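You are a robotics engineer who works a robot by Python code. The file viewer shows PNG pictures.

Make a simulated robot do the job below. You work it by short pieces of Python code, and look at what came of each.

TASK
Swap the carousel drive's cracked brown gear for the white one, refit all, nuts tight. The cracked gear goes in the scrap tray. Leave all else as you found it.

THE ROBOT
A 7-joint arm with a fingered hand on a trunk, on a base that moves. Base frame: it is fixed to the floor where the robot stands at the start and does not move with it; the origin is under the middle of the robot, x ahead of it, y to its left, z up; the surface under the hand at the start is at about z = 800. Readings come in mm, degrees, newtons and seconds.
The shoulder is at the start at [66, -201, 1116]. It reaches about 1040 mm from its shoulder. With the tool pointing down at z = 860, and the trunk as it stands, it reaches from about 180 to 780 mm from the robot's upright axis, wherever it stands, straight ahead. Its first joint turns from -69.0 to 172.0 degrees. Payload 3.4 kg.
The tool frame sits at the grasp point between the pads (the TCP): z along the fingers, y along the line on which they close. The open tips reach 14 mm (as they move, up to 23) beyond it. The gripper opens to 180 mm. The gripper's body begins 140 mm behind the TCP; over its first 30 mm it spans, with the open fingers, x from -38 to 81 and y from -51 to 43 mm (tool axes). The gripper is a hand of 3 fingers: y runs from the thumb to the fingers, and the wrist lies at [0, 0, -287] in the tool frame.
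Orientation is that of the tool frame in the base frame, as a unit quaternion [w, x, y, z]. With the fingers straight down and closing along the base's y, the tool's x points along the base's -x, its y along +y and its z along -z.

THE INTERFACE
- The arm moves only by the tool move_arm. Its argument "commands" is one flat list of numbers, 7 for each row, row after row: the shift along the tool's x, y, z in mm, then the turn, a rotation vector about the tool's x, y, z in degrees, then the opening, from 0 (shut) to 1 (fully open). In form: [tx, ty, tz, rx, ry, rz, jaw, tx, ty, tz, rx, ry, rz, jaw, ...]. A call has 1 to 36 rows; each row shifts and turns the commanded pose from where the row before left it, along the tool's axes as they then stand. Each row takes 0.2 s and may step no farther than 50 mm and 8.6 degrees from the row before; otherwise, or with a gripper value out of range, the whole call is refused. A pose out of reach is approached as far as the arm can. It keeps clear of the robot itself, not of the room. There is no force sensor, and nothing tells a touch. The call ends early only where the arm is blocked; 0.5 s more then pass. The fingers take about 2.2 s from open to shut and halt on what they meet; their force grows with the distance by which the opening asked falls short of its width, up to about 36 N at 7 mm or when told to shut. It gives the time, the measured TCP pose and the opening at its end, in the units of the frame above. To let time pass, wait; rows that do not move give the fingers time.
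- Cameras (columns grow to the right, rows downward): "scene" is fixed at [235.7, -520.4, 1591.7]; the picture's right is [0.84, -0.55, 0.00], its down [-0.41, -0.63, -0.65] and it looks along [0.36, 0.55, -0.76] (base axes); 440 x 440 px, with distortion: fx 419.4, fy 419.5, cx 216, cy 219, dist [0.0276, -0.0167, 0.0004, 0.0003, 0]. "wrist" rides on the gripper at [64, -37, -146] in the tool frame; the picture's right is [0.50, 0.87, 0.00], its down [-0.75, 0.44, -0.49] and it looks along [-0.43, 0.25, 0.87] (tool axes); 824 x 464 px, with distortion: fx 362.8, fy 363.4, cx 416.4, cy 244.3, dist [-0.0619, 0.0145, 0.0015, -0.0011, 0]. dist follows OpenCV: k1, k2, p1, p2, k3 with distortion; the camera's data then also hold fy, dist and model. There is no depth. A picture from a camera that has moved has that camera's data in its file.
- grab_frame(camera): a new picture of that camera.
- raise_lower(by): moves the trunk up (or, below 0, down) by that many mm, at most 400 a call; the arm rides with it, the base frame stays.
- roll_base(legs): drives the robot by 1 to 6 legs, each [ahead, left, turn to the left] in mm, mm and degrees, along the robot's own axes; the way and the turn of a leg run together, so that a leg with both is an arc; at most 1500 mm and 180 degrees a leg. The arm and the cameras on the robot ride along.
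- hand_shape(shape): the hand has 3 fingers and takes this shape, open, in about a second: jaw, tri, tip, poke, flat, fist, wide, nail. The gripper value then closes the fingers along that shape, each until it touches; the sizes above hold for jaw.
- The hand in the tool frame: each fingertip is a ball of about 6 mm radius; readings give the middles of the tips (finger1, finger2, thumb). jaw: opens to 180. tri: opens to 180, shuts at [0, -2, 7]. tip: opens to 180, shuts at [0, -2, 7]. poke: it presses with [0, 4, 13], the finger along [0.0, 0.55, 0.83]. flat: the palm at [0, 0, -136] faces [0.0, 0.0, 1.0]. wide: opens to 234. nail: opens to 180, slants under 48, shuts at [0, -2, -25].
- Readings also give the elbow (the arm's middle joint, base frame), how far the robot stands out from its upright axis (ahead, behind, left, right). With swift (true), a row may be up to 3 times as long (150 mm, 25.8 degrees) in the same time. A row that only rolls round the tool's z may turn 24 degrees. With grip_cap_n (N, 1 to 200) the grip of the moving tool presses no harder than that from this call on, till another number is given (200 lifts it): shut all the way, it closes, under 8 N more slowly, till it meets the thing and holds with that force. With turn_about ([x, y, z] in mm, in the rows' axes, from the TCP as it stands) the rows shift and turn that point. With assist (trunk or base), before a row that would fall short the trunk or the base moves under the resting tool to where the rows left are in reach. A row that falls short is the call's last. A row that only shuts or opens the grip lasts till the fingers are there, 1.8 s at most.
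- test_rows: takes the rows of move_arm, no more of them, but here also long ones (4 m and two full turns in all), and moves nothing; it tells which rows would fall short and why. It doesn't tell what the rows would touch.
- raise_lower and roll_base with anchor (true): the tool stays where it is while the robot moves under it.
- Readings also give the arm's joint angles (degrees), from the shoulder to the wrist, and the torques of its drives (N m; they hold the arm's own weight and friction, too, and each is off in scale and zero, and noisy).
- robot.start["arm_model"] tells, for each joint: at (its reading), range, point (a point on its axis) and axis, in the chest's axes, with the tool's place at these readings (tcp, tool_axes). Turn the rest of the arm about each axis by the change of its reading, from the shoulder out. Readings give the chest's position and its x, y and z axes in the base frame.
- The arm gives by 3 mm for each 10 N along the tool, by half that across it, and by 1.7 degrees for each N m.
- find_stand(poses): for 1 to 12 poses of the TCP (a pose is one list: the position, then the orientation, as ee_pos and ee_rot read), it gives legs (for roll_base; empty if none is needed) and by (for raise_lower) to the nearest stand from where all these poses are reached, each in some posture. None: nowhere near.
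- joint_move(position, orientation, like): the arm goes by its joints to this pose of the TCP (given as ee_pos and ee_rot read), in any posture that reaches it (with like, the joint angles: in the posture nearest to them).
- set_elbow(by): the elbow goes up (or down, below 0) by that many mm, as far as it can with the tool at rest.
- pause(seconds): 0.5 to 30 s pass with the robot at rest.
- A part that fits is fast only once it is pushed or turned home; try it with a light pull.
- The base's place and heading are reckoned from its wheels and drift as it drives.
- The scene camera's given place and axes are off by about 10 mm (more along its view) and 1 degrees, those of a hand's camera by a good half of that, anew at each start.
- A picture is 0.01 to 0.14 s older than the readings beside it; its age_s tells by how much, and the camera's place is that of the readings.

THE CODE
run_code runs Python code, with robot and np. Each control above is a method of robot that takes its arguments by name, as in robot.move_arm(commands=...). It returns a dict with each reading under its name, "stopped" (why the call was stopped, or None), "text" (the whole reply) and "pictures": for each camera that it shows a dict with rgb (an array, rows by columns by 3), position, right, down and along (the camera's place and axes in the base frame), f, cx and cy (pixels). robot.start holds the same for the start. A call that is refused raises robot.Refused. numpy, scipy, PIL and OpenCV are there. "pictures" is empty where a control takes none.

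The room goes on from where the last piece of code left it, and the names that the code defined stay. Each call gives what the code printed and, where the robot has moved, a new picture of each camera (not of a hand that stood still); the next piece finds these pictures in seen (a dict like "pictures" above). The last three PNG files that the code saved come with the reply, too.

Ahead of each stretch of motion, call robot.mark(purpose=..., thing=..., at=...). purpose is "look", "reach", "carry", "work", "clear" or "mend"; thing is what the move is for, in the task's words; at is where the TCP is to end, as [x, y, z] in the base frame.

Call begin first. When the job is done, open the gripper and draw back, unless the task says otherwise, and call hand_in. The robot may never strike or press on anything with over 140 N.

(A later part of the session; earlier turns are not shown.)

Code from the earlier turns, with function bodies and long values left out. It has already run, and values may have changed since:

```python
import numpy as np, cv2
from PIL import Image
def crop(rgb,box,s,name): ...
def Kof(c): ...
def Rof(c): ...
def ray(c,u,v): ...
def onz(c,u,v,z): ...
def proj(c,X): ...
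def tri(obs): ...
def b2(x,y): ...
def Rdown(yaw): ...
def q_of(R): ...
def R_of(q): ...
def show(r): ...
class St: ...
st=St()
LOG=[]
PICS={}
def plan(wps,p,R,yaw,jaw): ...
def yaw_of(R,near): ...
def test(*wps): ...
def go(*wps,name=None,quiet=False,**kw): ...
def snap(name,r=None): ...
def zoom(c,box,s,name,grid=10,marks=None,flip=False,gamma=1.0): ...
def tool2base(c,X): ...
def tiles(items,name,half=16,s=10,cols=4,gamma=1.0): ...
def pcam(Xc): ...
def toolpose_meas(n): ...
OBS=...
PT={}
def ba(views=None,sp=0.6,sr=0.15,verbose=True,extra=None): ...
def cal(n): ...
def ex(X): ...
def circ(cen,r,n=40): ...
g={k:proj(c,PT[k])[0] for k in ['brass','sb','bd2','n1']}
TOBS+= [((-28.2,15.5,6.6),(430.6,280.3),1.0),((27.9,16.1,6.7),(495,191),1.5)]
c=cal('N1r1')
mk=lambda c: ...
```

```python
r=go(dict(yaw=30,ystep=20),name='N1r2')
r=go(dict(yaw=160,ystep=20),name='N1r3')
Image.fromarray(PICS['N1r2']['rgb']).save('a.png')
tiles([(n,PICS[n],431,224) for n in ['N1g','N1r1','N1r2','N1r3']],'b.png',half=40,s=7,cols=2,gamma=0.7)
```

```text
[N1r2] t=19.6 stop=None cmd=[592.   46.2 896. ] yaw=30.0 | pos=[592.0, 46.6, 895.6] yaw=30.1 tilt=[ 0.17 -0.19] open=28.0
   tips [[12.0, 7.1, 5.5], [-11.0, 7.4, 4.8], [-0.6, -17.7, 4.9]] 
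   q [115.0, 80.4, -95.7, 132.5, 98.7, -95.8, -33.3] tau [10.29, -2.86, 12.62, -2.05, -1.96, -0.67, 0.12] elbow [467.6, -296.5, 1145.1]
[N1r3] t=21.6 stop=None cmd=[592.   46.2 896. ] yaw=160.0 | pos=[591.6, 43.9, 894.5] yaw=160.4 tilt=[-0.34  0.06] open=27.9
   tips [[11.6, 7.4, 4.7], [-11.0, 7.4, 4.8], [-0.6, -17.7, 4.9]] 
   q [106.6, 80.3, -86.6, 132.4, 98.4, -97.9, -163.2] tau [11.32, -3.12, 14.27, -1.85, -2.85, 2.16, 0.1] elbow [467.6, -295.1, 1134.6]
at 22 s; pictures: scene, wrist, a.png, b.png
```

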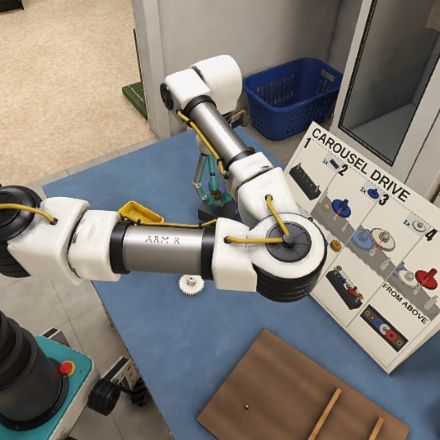

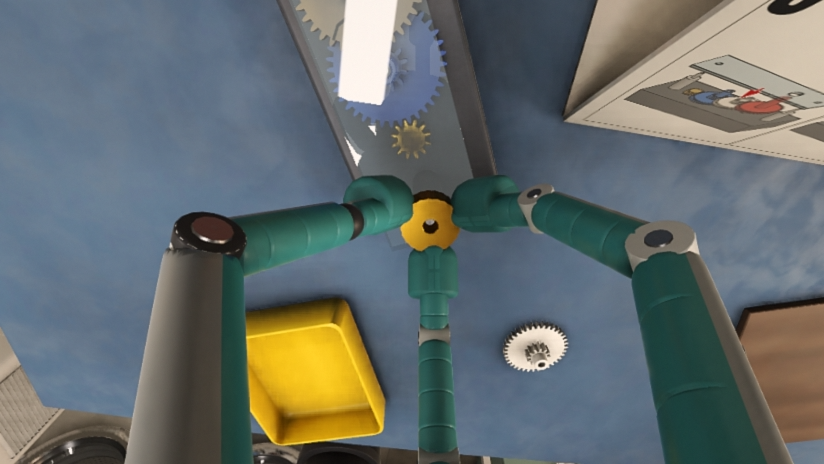

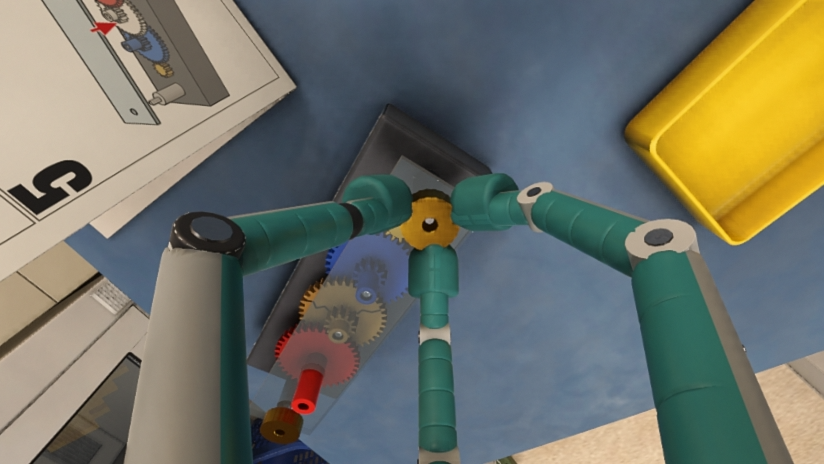

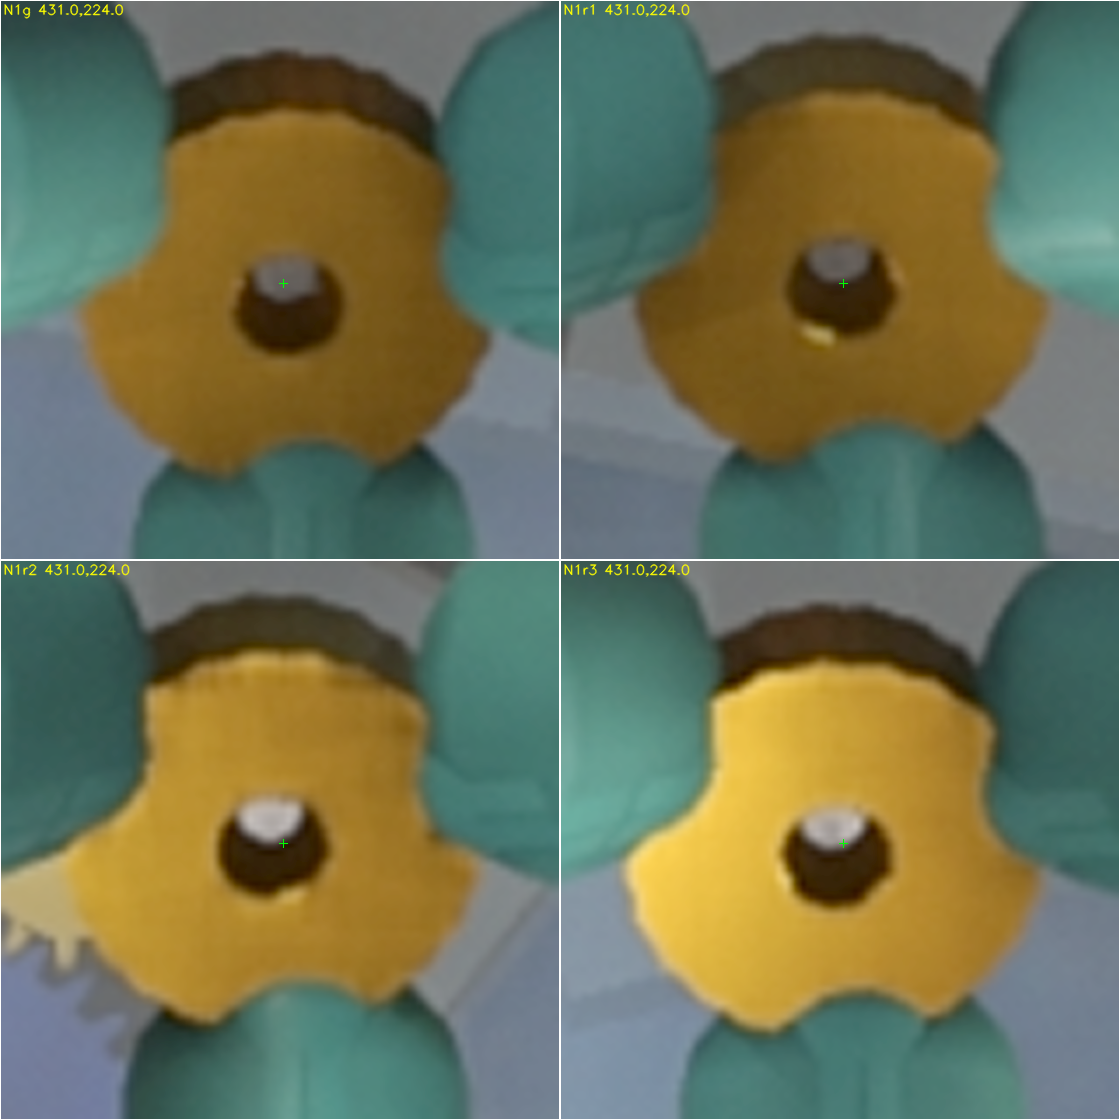

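```python
for p,y,j,rr in LOG: print(p,y,rr['ee_pos'],rr['chest position'],rr['trunk travel left (down, up)'],rr['robot x, y, heading'])
tiles([(n,PICS[n],431,224) for n in ['N1g','N1r1','N1r2','N1r3']],'b.png',half=13,s=22,cols=2,gamma=0.7)
PT['n2']=onz(cal('L1'),551.1,271.1,PT['n1'][2]);PT['red']=onz(cal('L1'),494.7,273.8,901);PT['white']=onz(cal('L2'),390,357,826)
PT['c1b']=onz(cal('L1'),309.9,166.8,798)
it=[]
for n,ks in [('N1r1',['n2','white','bd1','bd2','c1t','c1b']),('N1r2',['n2','red','sm','sb','bd1','bd2']),('N1r3',['brass','white','bd1']),('N1g',['brass','sb','bd1'])]:
    c=cal(n)
    for k in ks: it.append((n+k,c,*proj(c,PT[k])[0]))
tiles(it,'a.png',half=18,s=7,cols=5)
```

```text
[635. 150. 975.] -90 [632.5, 150.6, 977.0] [58.6, 111.4, 1116.8] [-226.0, 316.0] [12.0, 88.1, 34.7]
[603.  54. 945.] -160 [602.2, 54.1, 944.0] [58.5, 110.0, 1121.1] [-226.0, 316.0] [12.0, 88.0, 34.7]
[591.7  46.4 901.5] -170 [592.0, 47.7, 902.2] [58.5, 110.1, 1121.1] [-226.0, 316.0] [12.0, 88.1, 34.7]
[592.   46.2 896. ] -170 [592.3, 46.9, 893.7] [58.9, 110.1, 1121.0] [-226.0, 316.0] [12.0, 88.1, 34.7]
[592.   46.2 896. ] -80 [594.2, 46.7, 894.5] [58.7, 110.0, 1120.1] [-227.0, 315.0] [12.0, 88.1, 34.7]
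[592.   46.2 896. ] 30 [592.0, 46.6, 895.6] [56.3, 109.8, 1122.6] [-227.0, 315.0] [11.9, 88.1, 34.7]
[592.   46.2 896. ] 160 [591.6, 43.9, 894.5] [55.6, 108.3, 1123.1] [-227.0, 315.0] [12.0, 88.0, 34.7]
at 22 s; pictures: b.png, a.png
```

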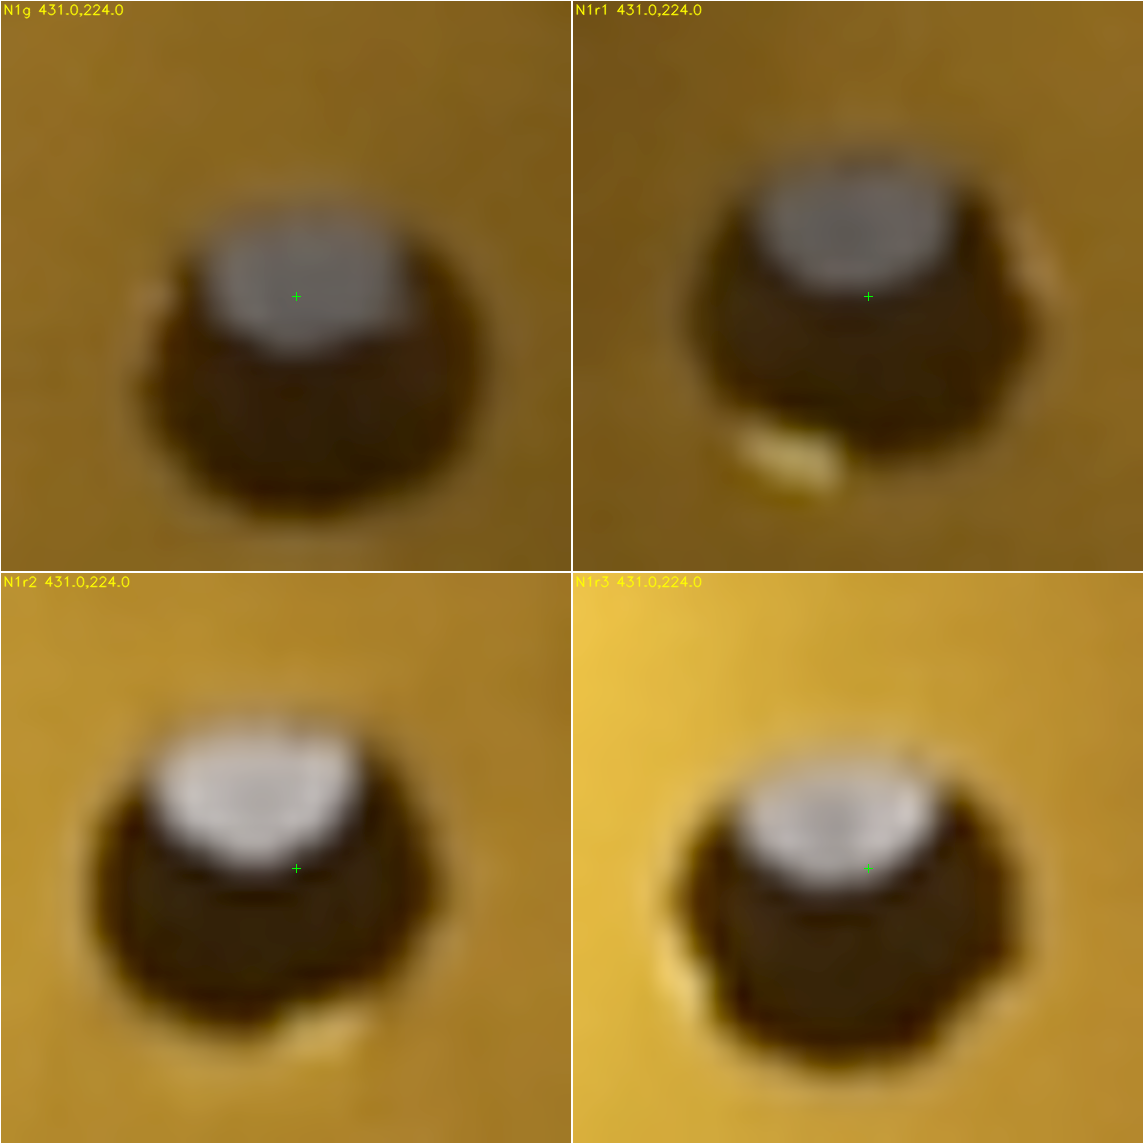

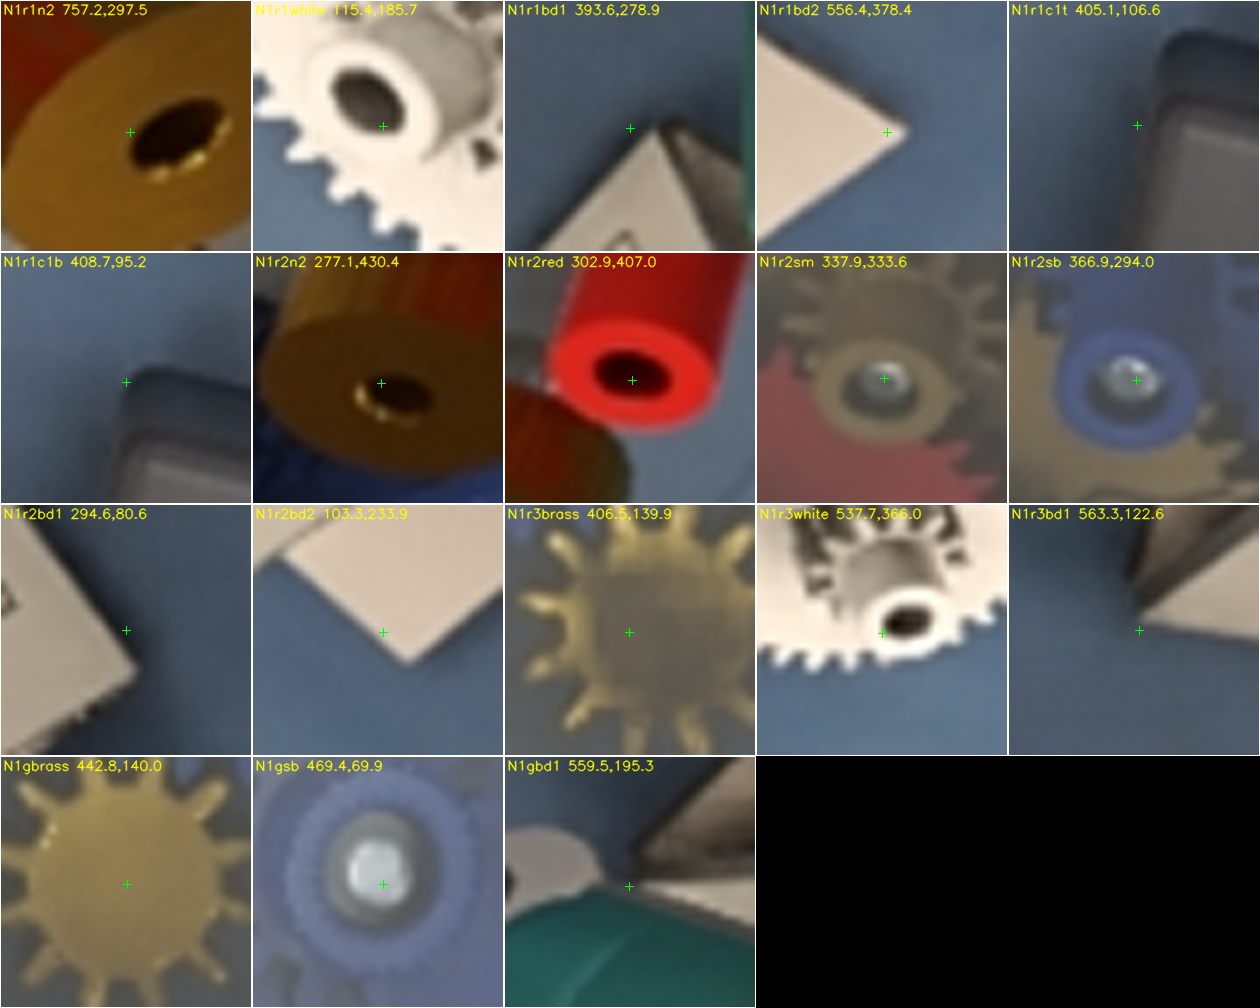

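```python
OBS['N1r1']=dict(n2=(763.9,297.6),white=(113.3,182.1),bd1=(397.5,278.9),bd2=(559.4,378.4))
OBS['N1r2']=dict(n2=(279.7,432.0),red=(302.9,406.1),sm=(337.8,333.6),sb=(366.2,293.6),bd1=(296.3,86.6),bd2=(107,238.6))
OBS['N1r3']=dict(brass=(410.9,139.6,1),white=(541.3,364.4),bd1=(563.2,121.0))
OBS['N1g']=dict(brass=(442.5,139.4),sb=(468.8,68.2),n1=(432,227.1))
OBS['L2']['white']=(390,357)
ba(extra=ex,sp=0.8)
def zon(c,u,v,xy):
    d=ray(c,u,v);o=c['position'];t=((np.array(xy[:2])-o[:2])@d[:2])/(d[:2]@d[:2]);X=o+t*d;return X,np.cross(np.r_[d[:2]/np.linalg.norm(d[:2]),0],np.r_[X[:2]-xy[:2],0])[2]
for n,uv in dict(N1g=(432,227.1),N1r1=(430.9,224.7),N1r2=(429.7,224.9),N1r3=(430.2,226.4)).items():
    c=cal(n);X,e=zon(c,*uv,PT['n1']);print(n,X.round(1),round(e,2),c['tp'].round(1),c['tR'].inv().apply(X-c['tp']).round(1))
```

```text
L1 dpose [ 1.43  0.72 -0.34  0.03 -0.05  0.11] {'n1': (-0.1, 0.1), 'brass': (0.2, -0.2), 'sb': (-0.0, 0.1), 'sm': (0.0, -0.0), 'red': (0.0, 0.1), 'n2': (0.0, -0.2), 'c1t': (0.1, -0.0), 'bd1': (0.2, 0.3), 'bd2': (-0.2, -0.1)}
L2 dpose [ 0.46 -0.07  0.35  0.17 -0.01  0.09] {'n1': (-0.0, 0.3), 'brass': (0.3, 0.1), 'sb': (0.0, 0.0), 'sm': (0.1, -0.1), 'bd1': (-0.5, -0.7), 'bd2': (0.0, -0.1), 'c1t': (-0.0, 0.1), 'white': (-0.0, 0.1)}
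N1a dpose [-0.38 -0.28  0.12 -0.05  0.04 -0.02] {'n1': (-0.1, -0.2), 'brass': (0.0, 0.6), 'sb': (0.1, -0.2)}
N1r1 dpose [-0.27 -0.67 -0.24 -0.08 -0.04  0.05] {'n2': (-0.2, -0.0), 'white': (-0.0, 0.0), 'bd1': (-0.2, -0.1), 'bd2': (0.3, 0.2)}
N1r2 dpose [-0.23  0.04  0.34  0.02  0.04 -0.02] {'n2': (-0.1, 0.3), 'red': (0.0, -0.0), 'sm': (0.1, -0.1), 'sb': (0.2, 0.1), 'bd1': (-0.3, 0.1), 'bd2': (0.1, -0.4)}
N1r3 dpose [-0.79  0.94  0.12 -0.02  0.   -0.14] {'brass': (-2.1, -1.2), 'white': (-0.1, -0.1), 'bd1': (0.2, 0.4)}
N1g dpose [ 0.05 -0.58 -0.39 -0.    0.   -0.03] {'brass': (-0.0, -0.1), 'sb': (0.0, 0.2), 'n1': (0.0, -0.1)}
tip [-1.   3.2] tip [-0.2 -1.9] tip [ 4.9 -4.6] tip [-0.3 -1.3] tip [-1.5  0.2] tip [ 0.5 -0.5] 
cam [-2.84 -6.85  1.46 -0.22  0.09  0.11] [0.71 0.71 1.1  0.14 0.19 0.26]
bd1 [636.2 -36.2 804.2] [0.7 0.9 1.8]
bd2 [831.2 -27.7 803.1] [2.1 1.6 1.9]
brass [617.8  59.7 846.6] [0.5 0.5 1.6]
c1t [557.1  72.5 836.1] [0.6 0.7 1.8]
n1 [592.1  46.8 892.1] [0.5 0.6 1.3]
n2 [754.9 130.8 894.1] [1.3 1.  1.1]
red [715.4 110.2 900.8] [1.  0.8 1.1]
sb [650.5  76.3 870.9] [0.6 0.5 1.1]
sm [683.3  93.  871.2] [0.8 0.7 1.2]
white [441.  -86.8 820.2] [1.9 1.9 2.3]
N1g [592.   46.8 892.2] -0.02 [591.6  46.3 893.6] [ 0.6 -0.4  1.4]
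N1r1 [592.8  47.5 892. ] 1.03 [594.2  46.8 894.2] [ 1.  -1.3  2.2]
N1r2 [592.9  46.4 890.9] -0.97 [592.2  47.1 895.5] [-0.3 -1.   4.5]
N1r3 [592.5  45.3 894.4] 1.53 [591.2  44.1 895. ] [ 0.8 -1.6  0.5]
at 22 s; pictures: none, as the robot has not moved
```

```python
G=np.array([0.4,-1.4,0.])
st.p=st.p+st.R.apply(G)   # from now on st.p is the grip centre
_go=go
def go(*wps,**kw):
    return _go(*wps,turn_about=[float(v) for v in G],**kw)
def gpos(n):
    c=cal(n); return c['tp']+c['tR'].apply(G)
N1=np.array([592.1,46.3])
robot.mark(purpose='work',thing='near nut',at=[592,46.3,896.5])
r=go(dict(open=42),dict(p=[*N1,897],yaw=152),dict(yaw=-170,ystep=23.5),name='N1b')
c=cal('N1b');print(gpos('N1b'))
tiles([(n,PICS[n],431,224) for n in ['N1a','N1b']],'b.png',half=36,s=9,cols=2,gamma=0.7)
```

```text
[N1b] t=26.3 stop=None cmd=[592.1  46.3 897. ] yaw=-170.0 | pos=[593.0, 44.7, 896.9] yaw=-169.8 tilt=[-0.13  0.22] open=42.0
   tips [[23.8, 14.8, 7.5], [-24.8, 14.0, 6.6], [0.3, -26.8, 7.1]] 
   q [109.0, 80.3, -89.1, 132.2, 98.7, -97.4, 166.6] tau [9.55, -2.06, 10.83, -0.28, -0.81, 0.23, 0.16] elbow [467.9, -296.7, 1137.7]
[592.25050621  46.03348975 896.30692093]
at 26 s; pictures: scene, wrist, b.png
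```

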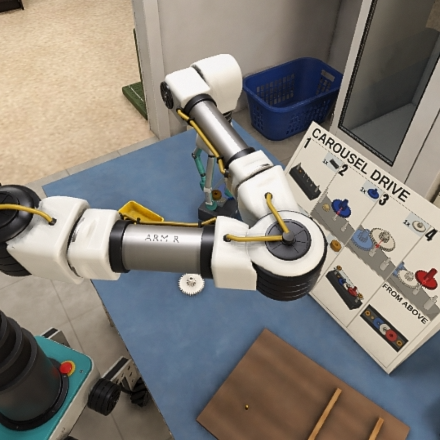

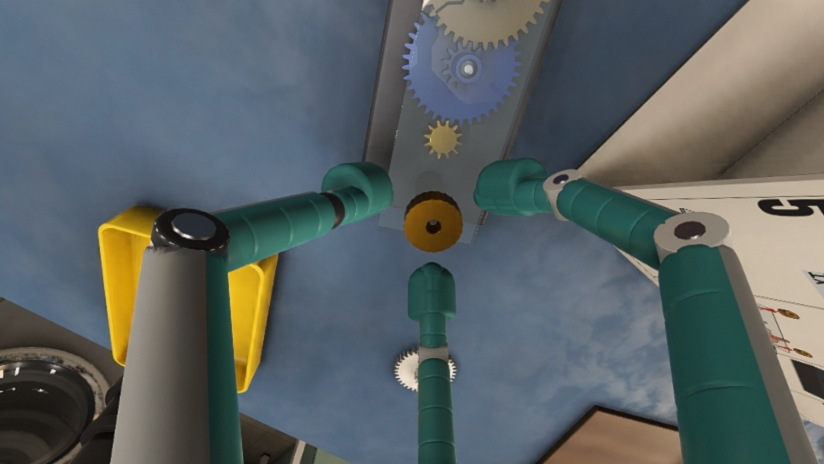

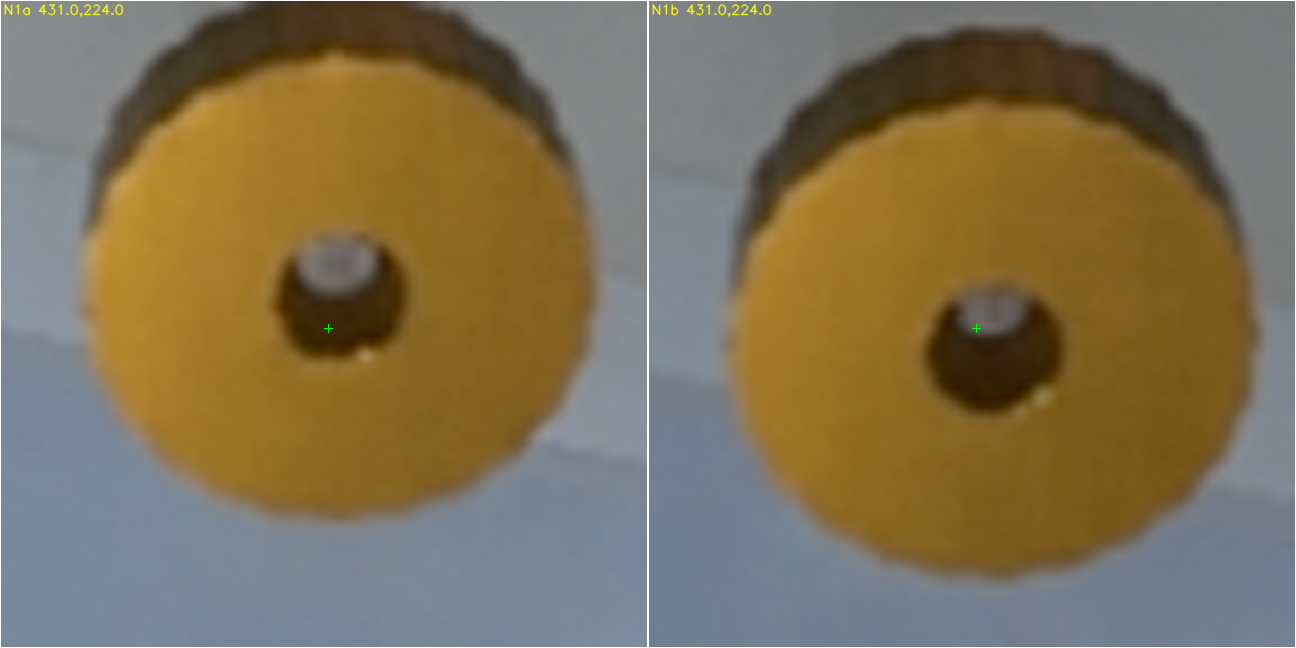

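```python
def stroke_off(xy,z,name,y0=-170,y1=160,rise=1.0):
    w=[dict(open=0)]
    ys=np.linspace(y0,y1,3)
    w+=[dict(yaw=ys[1],ystep=23.7),dict(p=[*xy,z+rise],yaw=ys[1]+8),dict(yaw=y1,ystep=23.7)]
    return go(*w,name=name)
r=stroke_off(N1,897,'N1s2')
print(gpos('N1s2'))
tiles([(n,PICS[n],431,224) for n in ['N1r3','N1s2']],'b.png',half=36,s=9,cols=2,gamma=0.8)
```

```text
[N1s2] t=30.7 stop=None cmd=[592.1  46.3 898. ] yaw=160.0 | pos=[590.8, 45.5, 897.4] yaw=160.0 tilt=[0.04 0.23] open=0.1
   tips [[-14.8, 2.1, 2.3], [-1.5, -11.9, 3.9], [1.1, 4.4, 4.8]] 
   q [106.8, 80.5, -85.7, 132.5, 99.1, -98.3, -162.8] tau [8.76, -0.74, 11.45, -0.88, -0.83, 0.28, 0.11] elbow [469.1, -295.7, 1134.9]
[591.49968486  46.31361203 897.3445708 ]
at 31 s; pictures: scene, wrist, b.png
```

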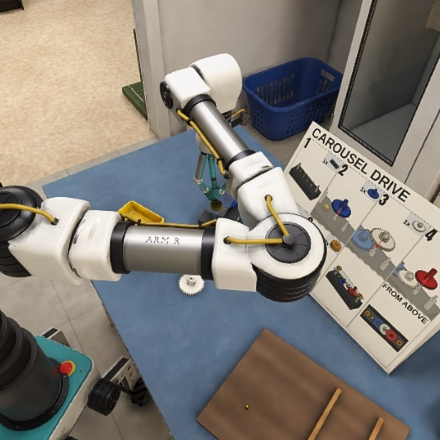

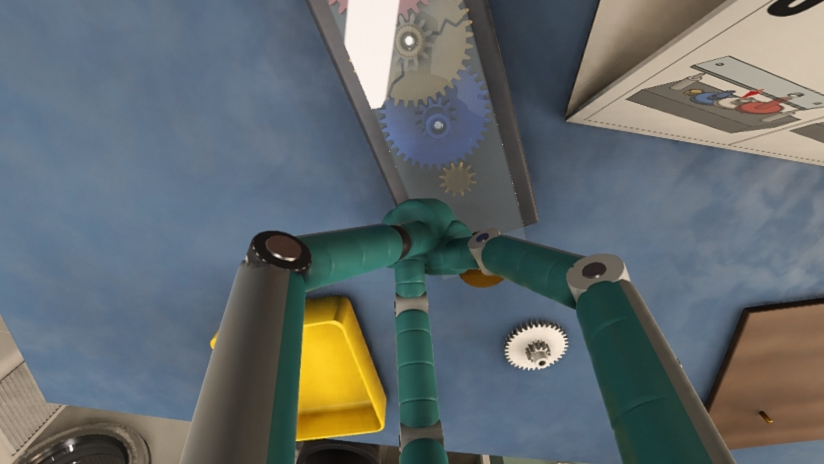

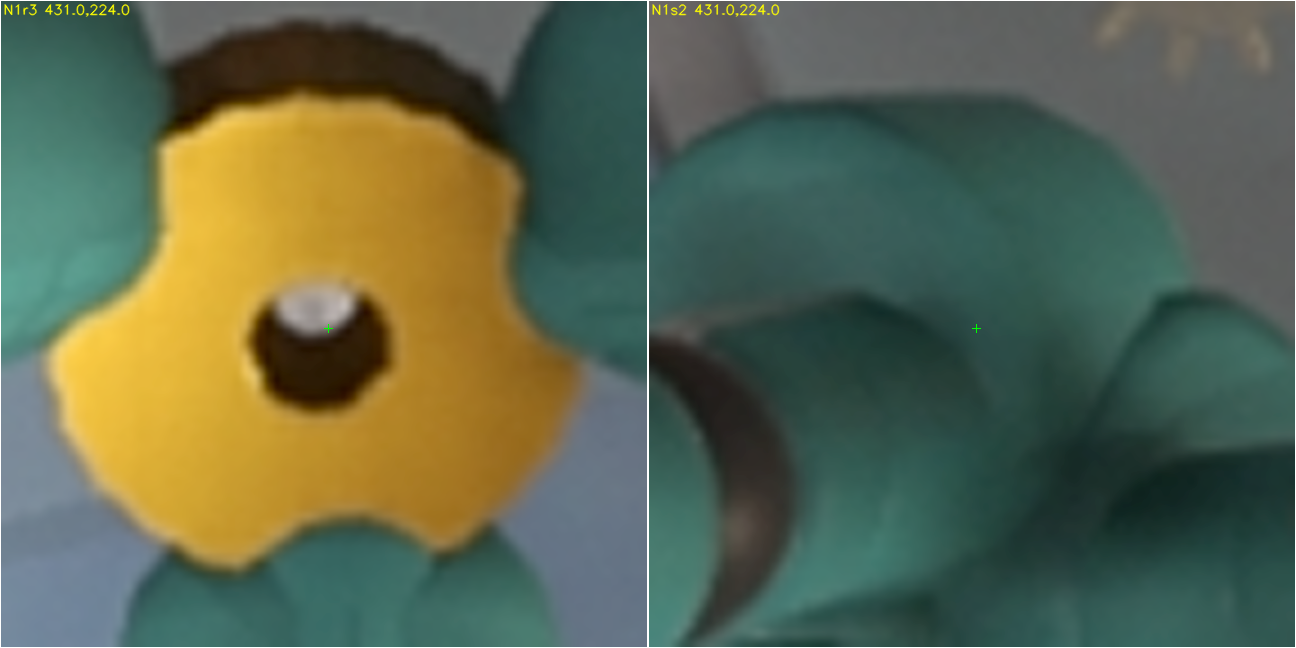

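```python
c=cal('N1s2')
zoom(c,(350,140,560,310),6,'a.png',gamma=0.7)
for k,uv in dict(brass=(457,179),sb=(438.5,125.5),sm=(409,41)).items():
    X=onz(c,*uv,PT[k][2]);print(k,X.round(1),(X-PT[k]).round(1))
X=onz(c,482,265,893);print(X,c['tR'].inv().apply(X-c['tp']))
crop(seen['scene']['rgb'],(170,130,290,250),8,'b.png')
```

```text
brass [598.9  30.6 846.6] [-18.9 -29.2   0. ]
sb [630.6  49.  870.9] [-19.9 -27.3   0. ]
sm [662.4  67.9 871.2] [-20.9 -25.1   0. ]
[573.73417743  16.95598896 893.        ] [-6.21645679 32.25901821  4.43300964]
at 31 s; pictures: a.png, b.png
```

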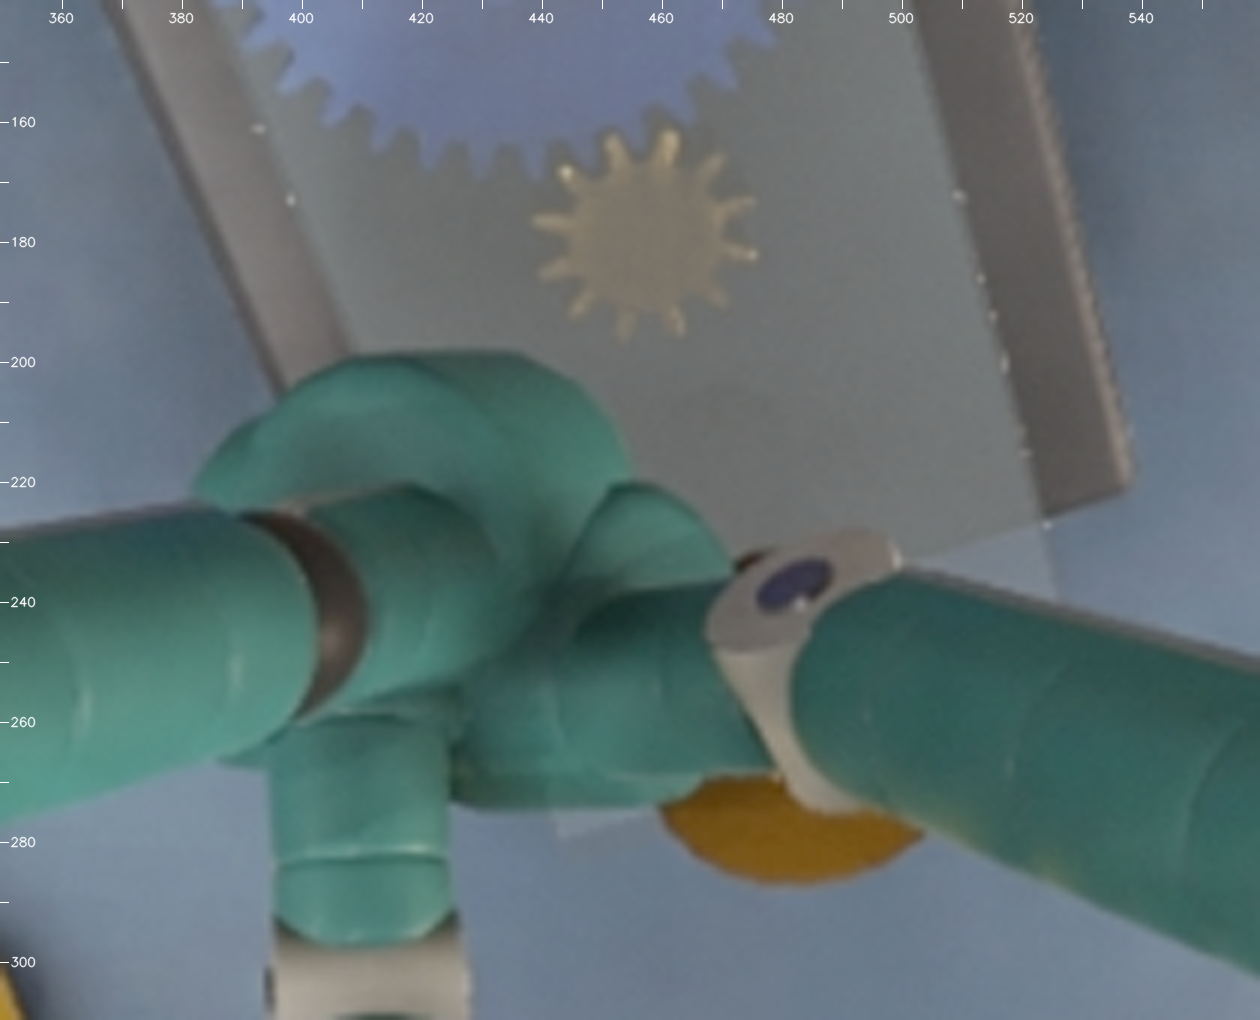

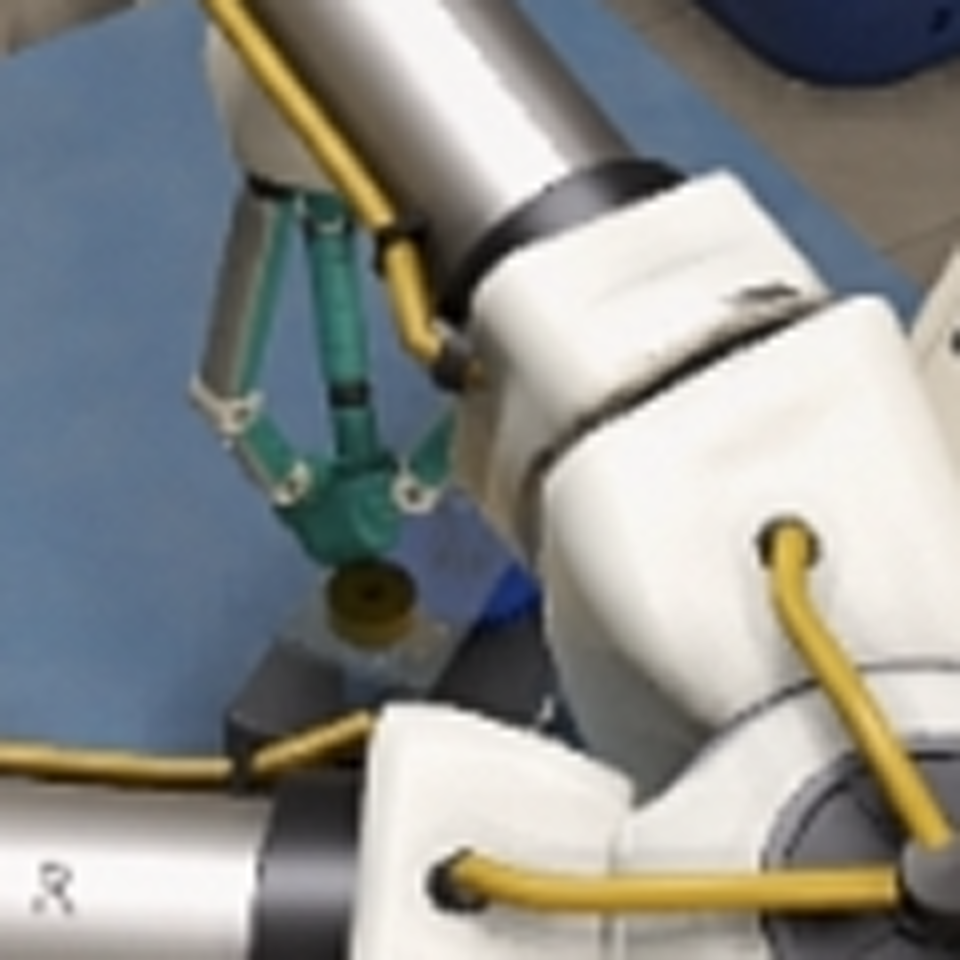

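```python
robot.mark(purpose='mend',thing='near nut',at=[573.7,17,904])
r=go(dict(p=[592,46,918],yaw=152),dict(p=[574,17,918],yaw=136,open=50),dict(yaw=-162,ystep=23.5),dict(p=[573.7,17,904],yaw=-170,step=8),name='N1c')
c=cal('N1c');print(gpos('N1c'))
zoom(c,(370,20,530,270),5,'a.png')
tiles([(n,PICS[n],431,224) for n in ['N1b','N1c']],'b.png',half=36,s=9,cols=2,gamma=0.7)
```

```text
[N1c] t=35.5 stop=None cmd=[573.7  17.  904. ] yaw=-170.0 | pos=[575.4, 15.9, 904.3] yaw=-169.7 tilt=[0.09 0.24] open=48.9
   tips [[26.3, 14.9, 8.1], [-27.0, 15.8, 7.2], [0.3, -31.2, 6.7]] 
   q [96.1, 85.5, -73.9, 136.0, 99.8, -99.8, 165.5] tau [7.59, 1.95, 10.74, -0.58, -0.79, 0.41, 0.09] elbow [444.0, -323.0, 1130.7]
[574.72603921  16.83593017 904.14444547]
at 36 s; pictures: scene, wrist, a.png, b.png
```

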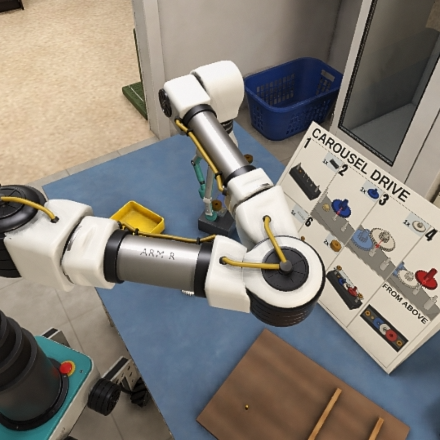

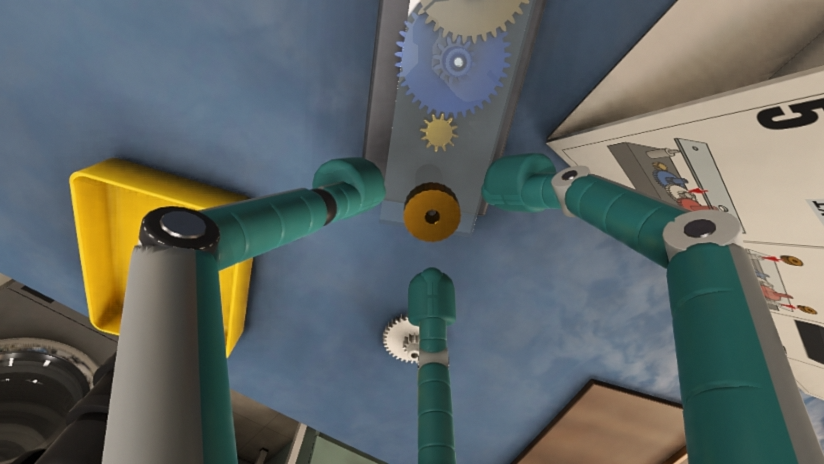

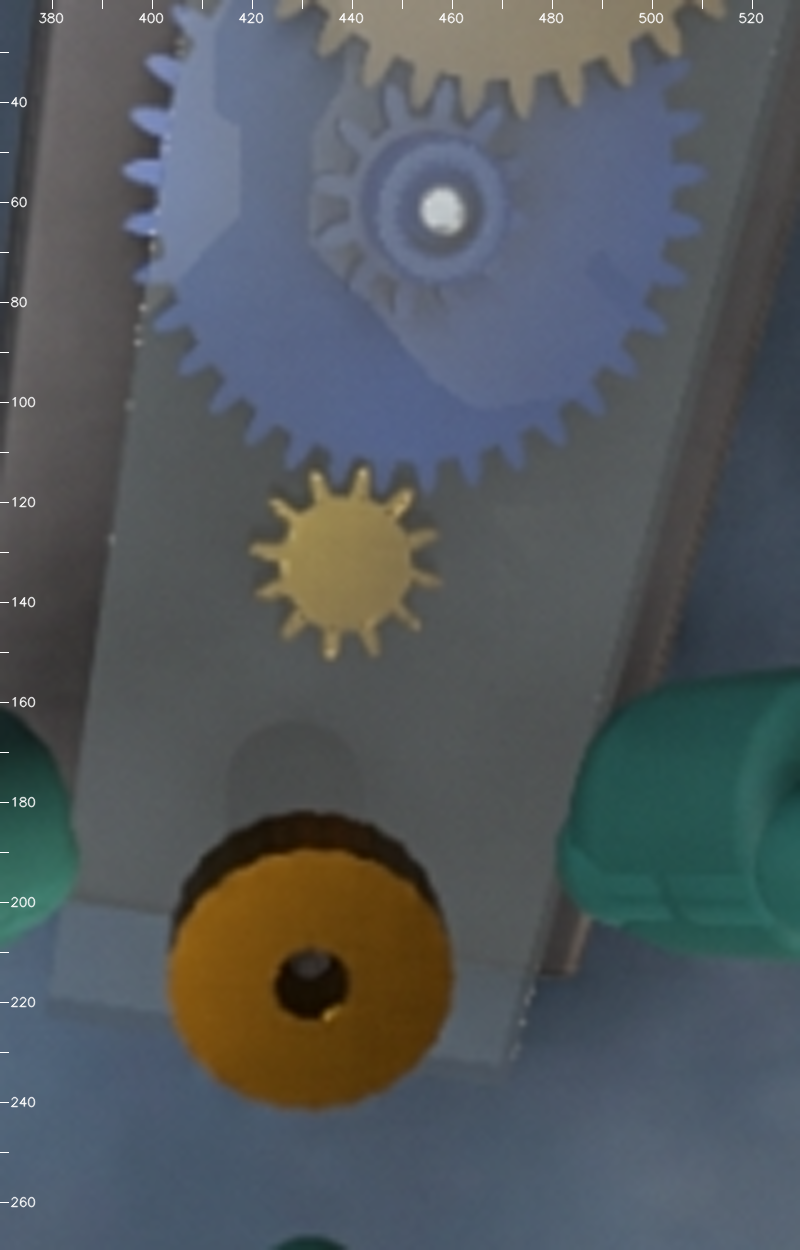

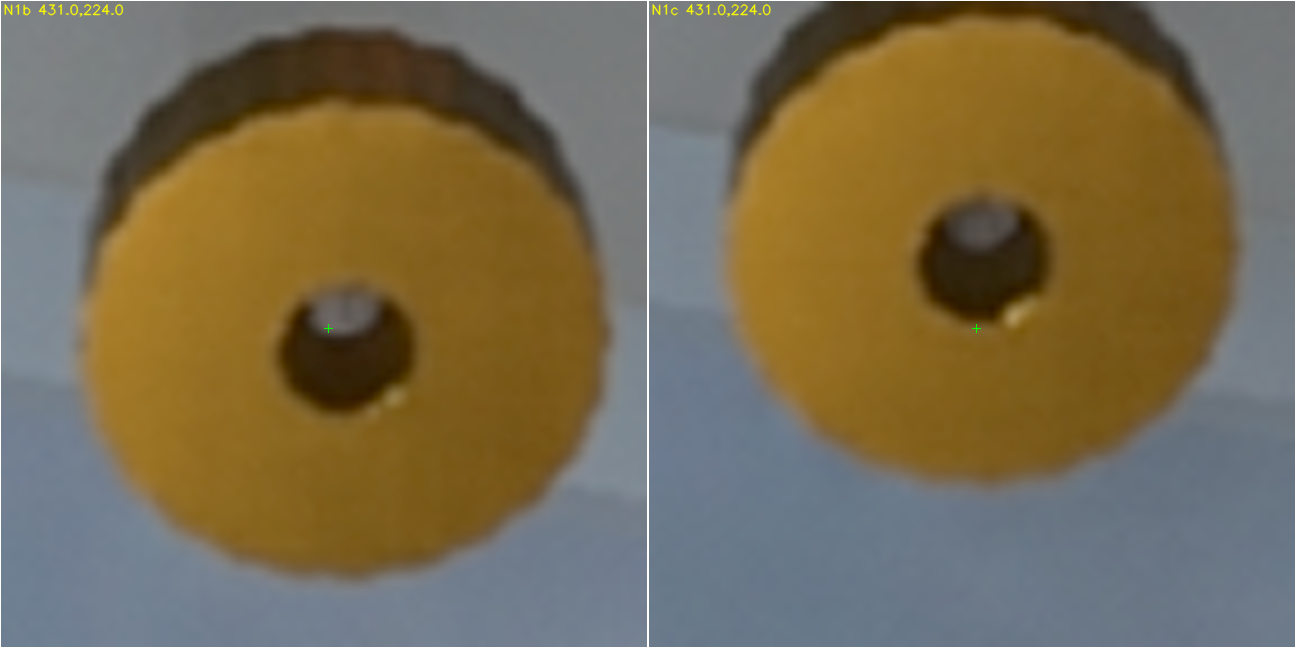

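```python
c=cal('N1c')
X=onz(c,431.9,216.3,893.2);print(X,c['tR'].inv().apply(X-c['tp']), X-gpos('N1c'))
for k,uv in dict(brass=(438.6,132.2),sb=(458,61.7)).items(): print(k,onz(c,*uv,PT[k][2]))
N1=st.p[:2]+(X-gpos('N1c'))[:2];print(N1)
r=go(dict(p=[*N1,895],open=38,step=5),dict(open=0),name='N1g2',grip_cap_n=14)
print(gpos('N1g2'))
tiles([(n,PICS[n],431,224) for n in ['N1g','N1g2']],'b.png',half=54,s=6,cols=2,gamma=0.7)
```

```text
[575.84151455  16.22522428 893.2       ] [ 1.42837748 -0.58075925 10.93935181] [  1.11547534  -0.61070589 -10.94444547]
brass [600.75656128  31.02776678 846.64052051]
sb [632.59620659  49.72712389 870.94107779]
[574.81547534  16.38929411]
[N1g2] t=37.7 stop=None cmd=[574.8  16.4 895. ] yaw=-170.0 | pos=[575.6, 13.8, 894.3] yaw=-169.6 tilt=[-0.02  0.23] open=22.5
   tips [[12.7, 8.2, 6.7], [-13.2, 7.8, 6.1], [0.1, -17.9, 7.6]] 
   q [95.2, 85.7, -74.7, 136.2, 98.6, -98.7, 165.1] tau [7.44, 1.85, 11.27, -0.39, -1.01, 0.27, 0.14] elbow [444.7, -323.0, 1129.1]
[575.4121078   15.54590268 894.36969553]
at 38 s; pictures: scene, wrist, b.png
```

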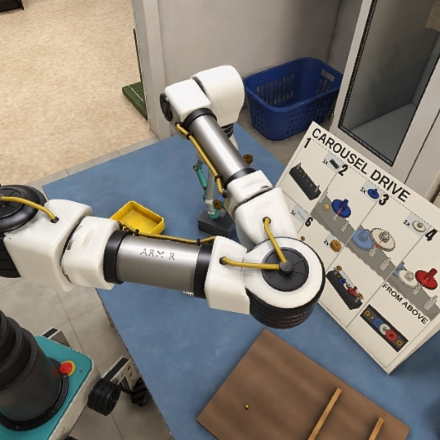

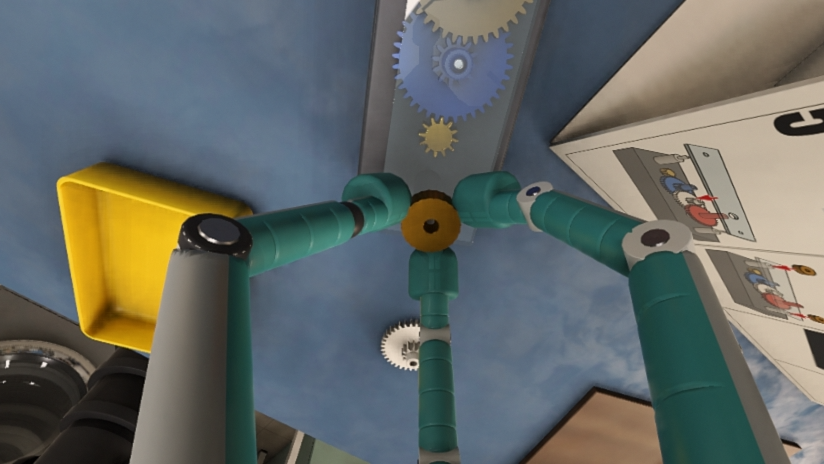

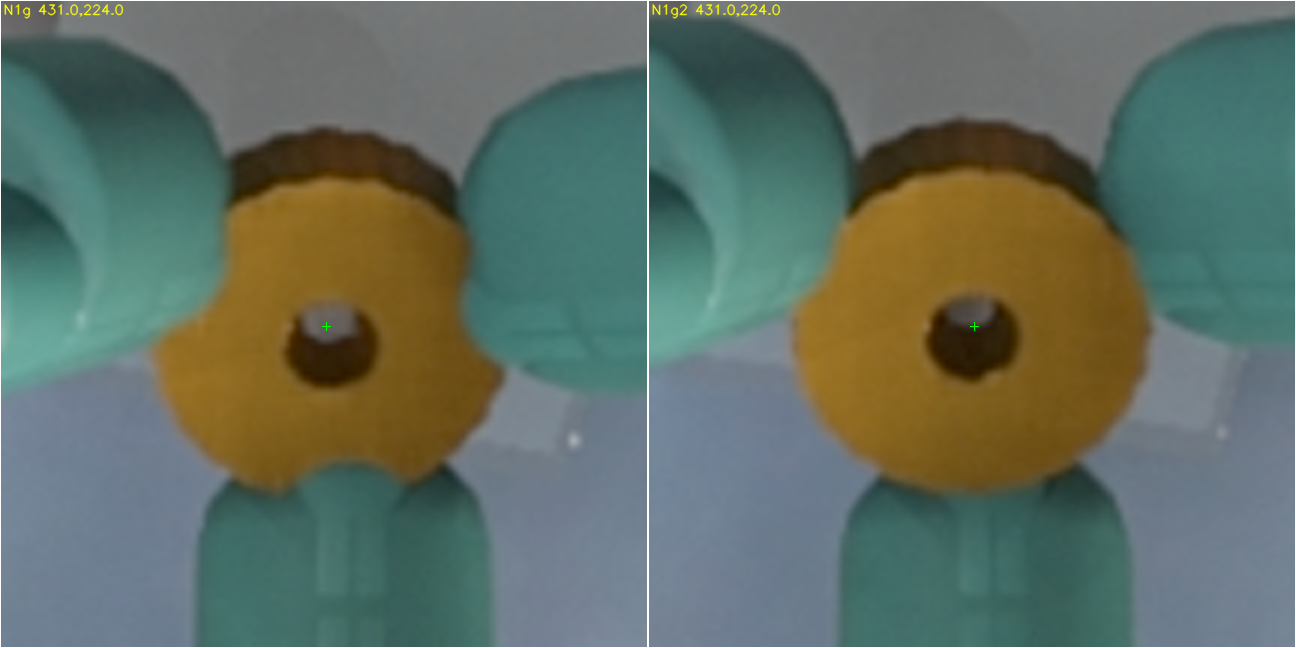

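```python
robot.mark(purpose='work',thing='near nut',at=[*N1,895])
r=go(dict(yaw=-60,ystep=16),name='t1')
if 20<r['opening']<26:
    r=go(dict(yaw=160,ystep=20),name='t2')
tiles([(n,PICS[n],431,224) for n in ['t1','t2'] if n in PICS],'b.png',half=54,s=6,cols=2,gamma=0.7)
```

```text
[t1] t=39.7 stop=None cmd=[574.8  16.4 895. ] yaw=-60.0 | pos=[577.3, 17.1, 896.6] yaw=-59.7 tilt=[0.31 0.08] open=22.2
   tips [[13.2, 8.7, 7.3], [-13.2, 7.8, 6.1], [0.2, -17.6, 6.3]] 
   q [89.8, 85.5, -69.0, 136.1, 98.2, -98.8, 55.4] tau [6.99, 3.77, 10.9, 0.26, -0.25, -0.1, 0.12] elbow [446.8, -322.5, 1127.7]
[t2] t=42.6 stop=None cmd=[574.8  16.4 895. ] yaw=160.0 | pos=[573.8, 14.0, 894.9] yaw=159.9 tilt=[0.04 0.23] open=21.9
   tips [[12.4, 7.6, 6.3], [-13.0, 7.3, 6.8], [-0.1, -18.7, 6.3]] 
   q [82.9, 85.4, -62.5, 136.1, 97.9, -99.5, -164.3] tau [6.76, 4.92, 10.33, -0.95, -1.11, -0.1, 0.09] elbow [443.6, -322.4, 1123.2]
at 43 s; pictures: scene, wrist, b.png
```

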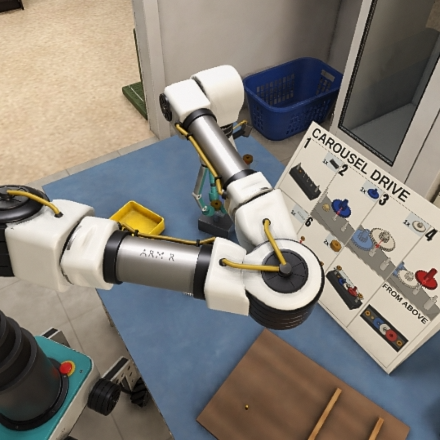

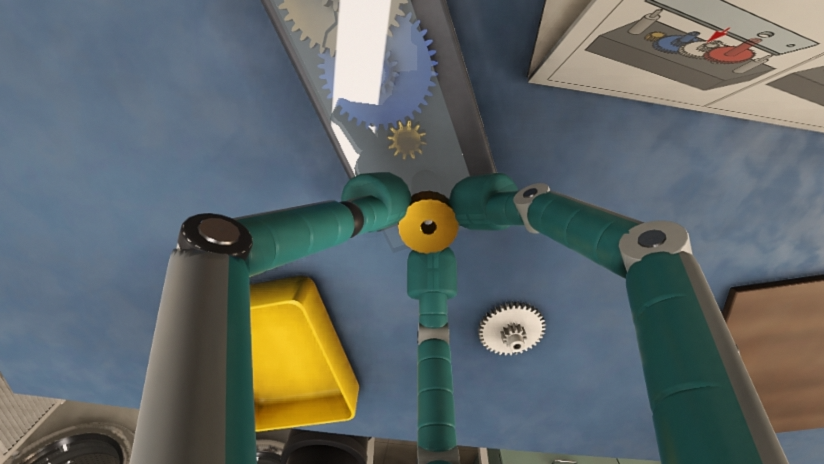

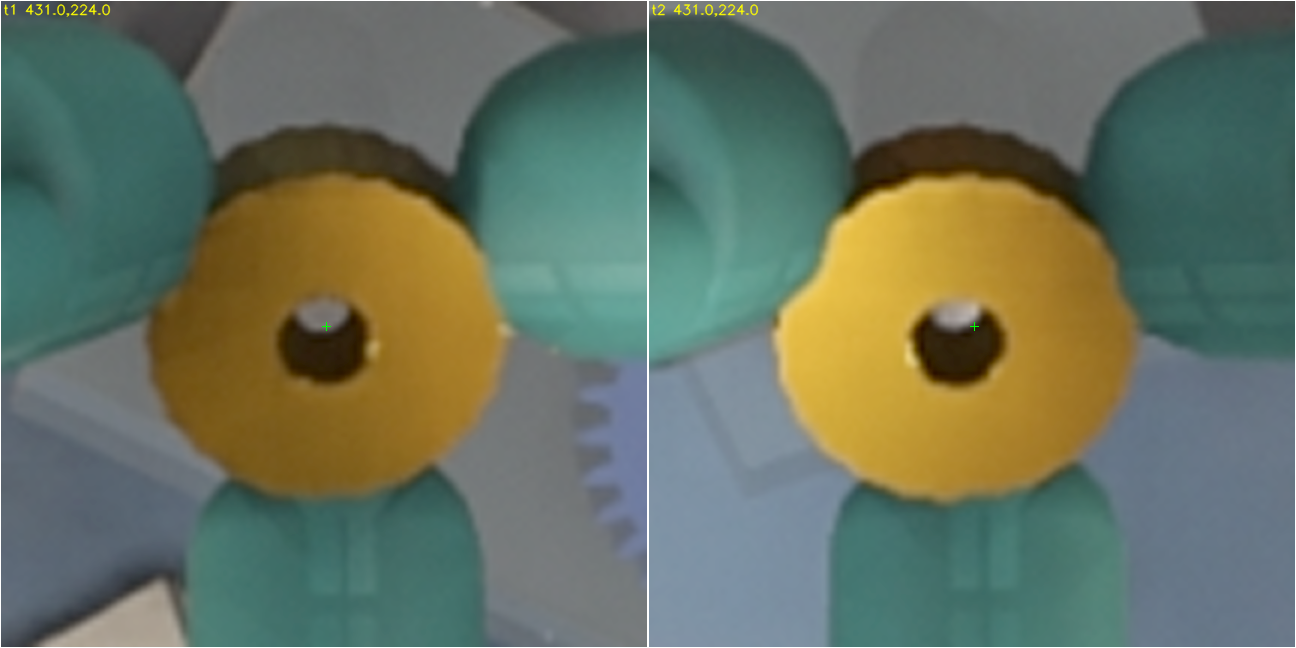

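```python
def regrip(xy,z,y1,name,op=38):
    s=np.sign(y1-st.yaw)
    return go(dict(open=op),dict(p=[*xy,z],yaw=st.yaw+8*s),dict(yaw=y1,ystep=23.5),dict(open=0),name=name,grip_cap_n=14)
def turn(xy,z1,y1,name,ystep=21,**kw):
    y0=st.yaw;s=np.sign(y1-y0);z0=st.p[2]
    ya=y0+(y1-y0)/3;yb=y0+(y1-y0)*2/3
    return go(dict(yaw=ya,ystep=ystep),dict(p=[*xy,(z0+z1)/2],yaw=ya+8*s),dict(yaw=yb,ystep=ystep),dict(p=[*xy,z1],yaw=yb+8*s),dict(yaw=y1,ystep=ystep),name=name,**kw)
r=regrip(N1,895.7,-170,'g3')
if 20<r['opening']<25:
    r=turn(N1,897.2,160,'t3')
tiles([(n,PICS[n],431,224) for n in ['g3','t3'] if n in PICS],'b.png',half=40,s=8,cols=2,gamma=0.7)
```

```text
[g3] t=48.6 stop=None cmd=[574.8  16.4 895.7] yaw=-170.0 | pos=[575.1, 15.9, 895.9] yaw=-170.1 tilt=[ 0.14 -0.33] open=23.5
   tips [[13.3, 8.0, 6.0], [-13.0, 7.3, 6.8], [0.8, -17.6, 5.6]] 
   q [76.7, 85.2, -56.4, 136.4, 97.2, -99.7, 165.7] tau [7.73, 5.89, 10.76, -0.5, -1.07, 0.4, 0.15] elbow [442.9, -323.2, 1122.0]
[t3] t=52.9 stop=None cmd=[574.8  16.4 897.2] yaw=160.0 | pos=[575.9, 14.3, 897.0] yaw=160.1 tilt=[-0.11  0.02] open=23.2
   tips [[10.6, 8.6, 7.1], [-8.0, 10.9, 6.6], [0.2, -18.6, 6.1]] 
   q [70.1, 84.6, -49.2, 136.2, 97.4, -101.0, -164.4] tau [7.69, 7.54, 11.28, 0.06, -0.21, 0.75, 0.11] elbow [447.1, -322.8, 1119.0]
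at 53 s; pictures: scene, wrist, b.png
```

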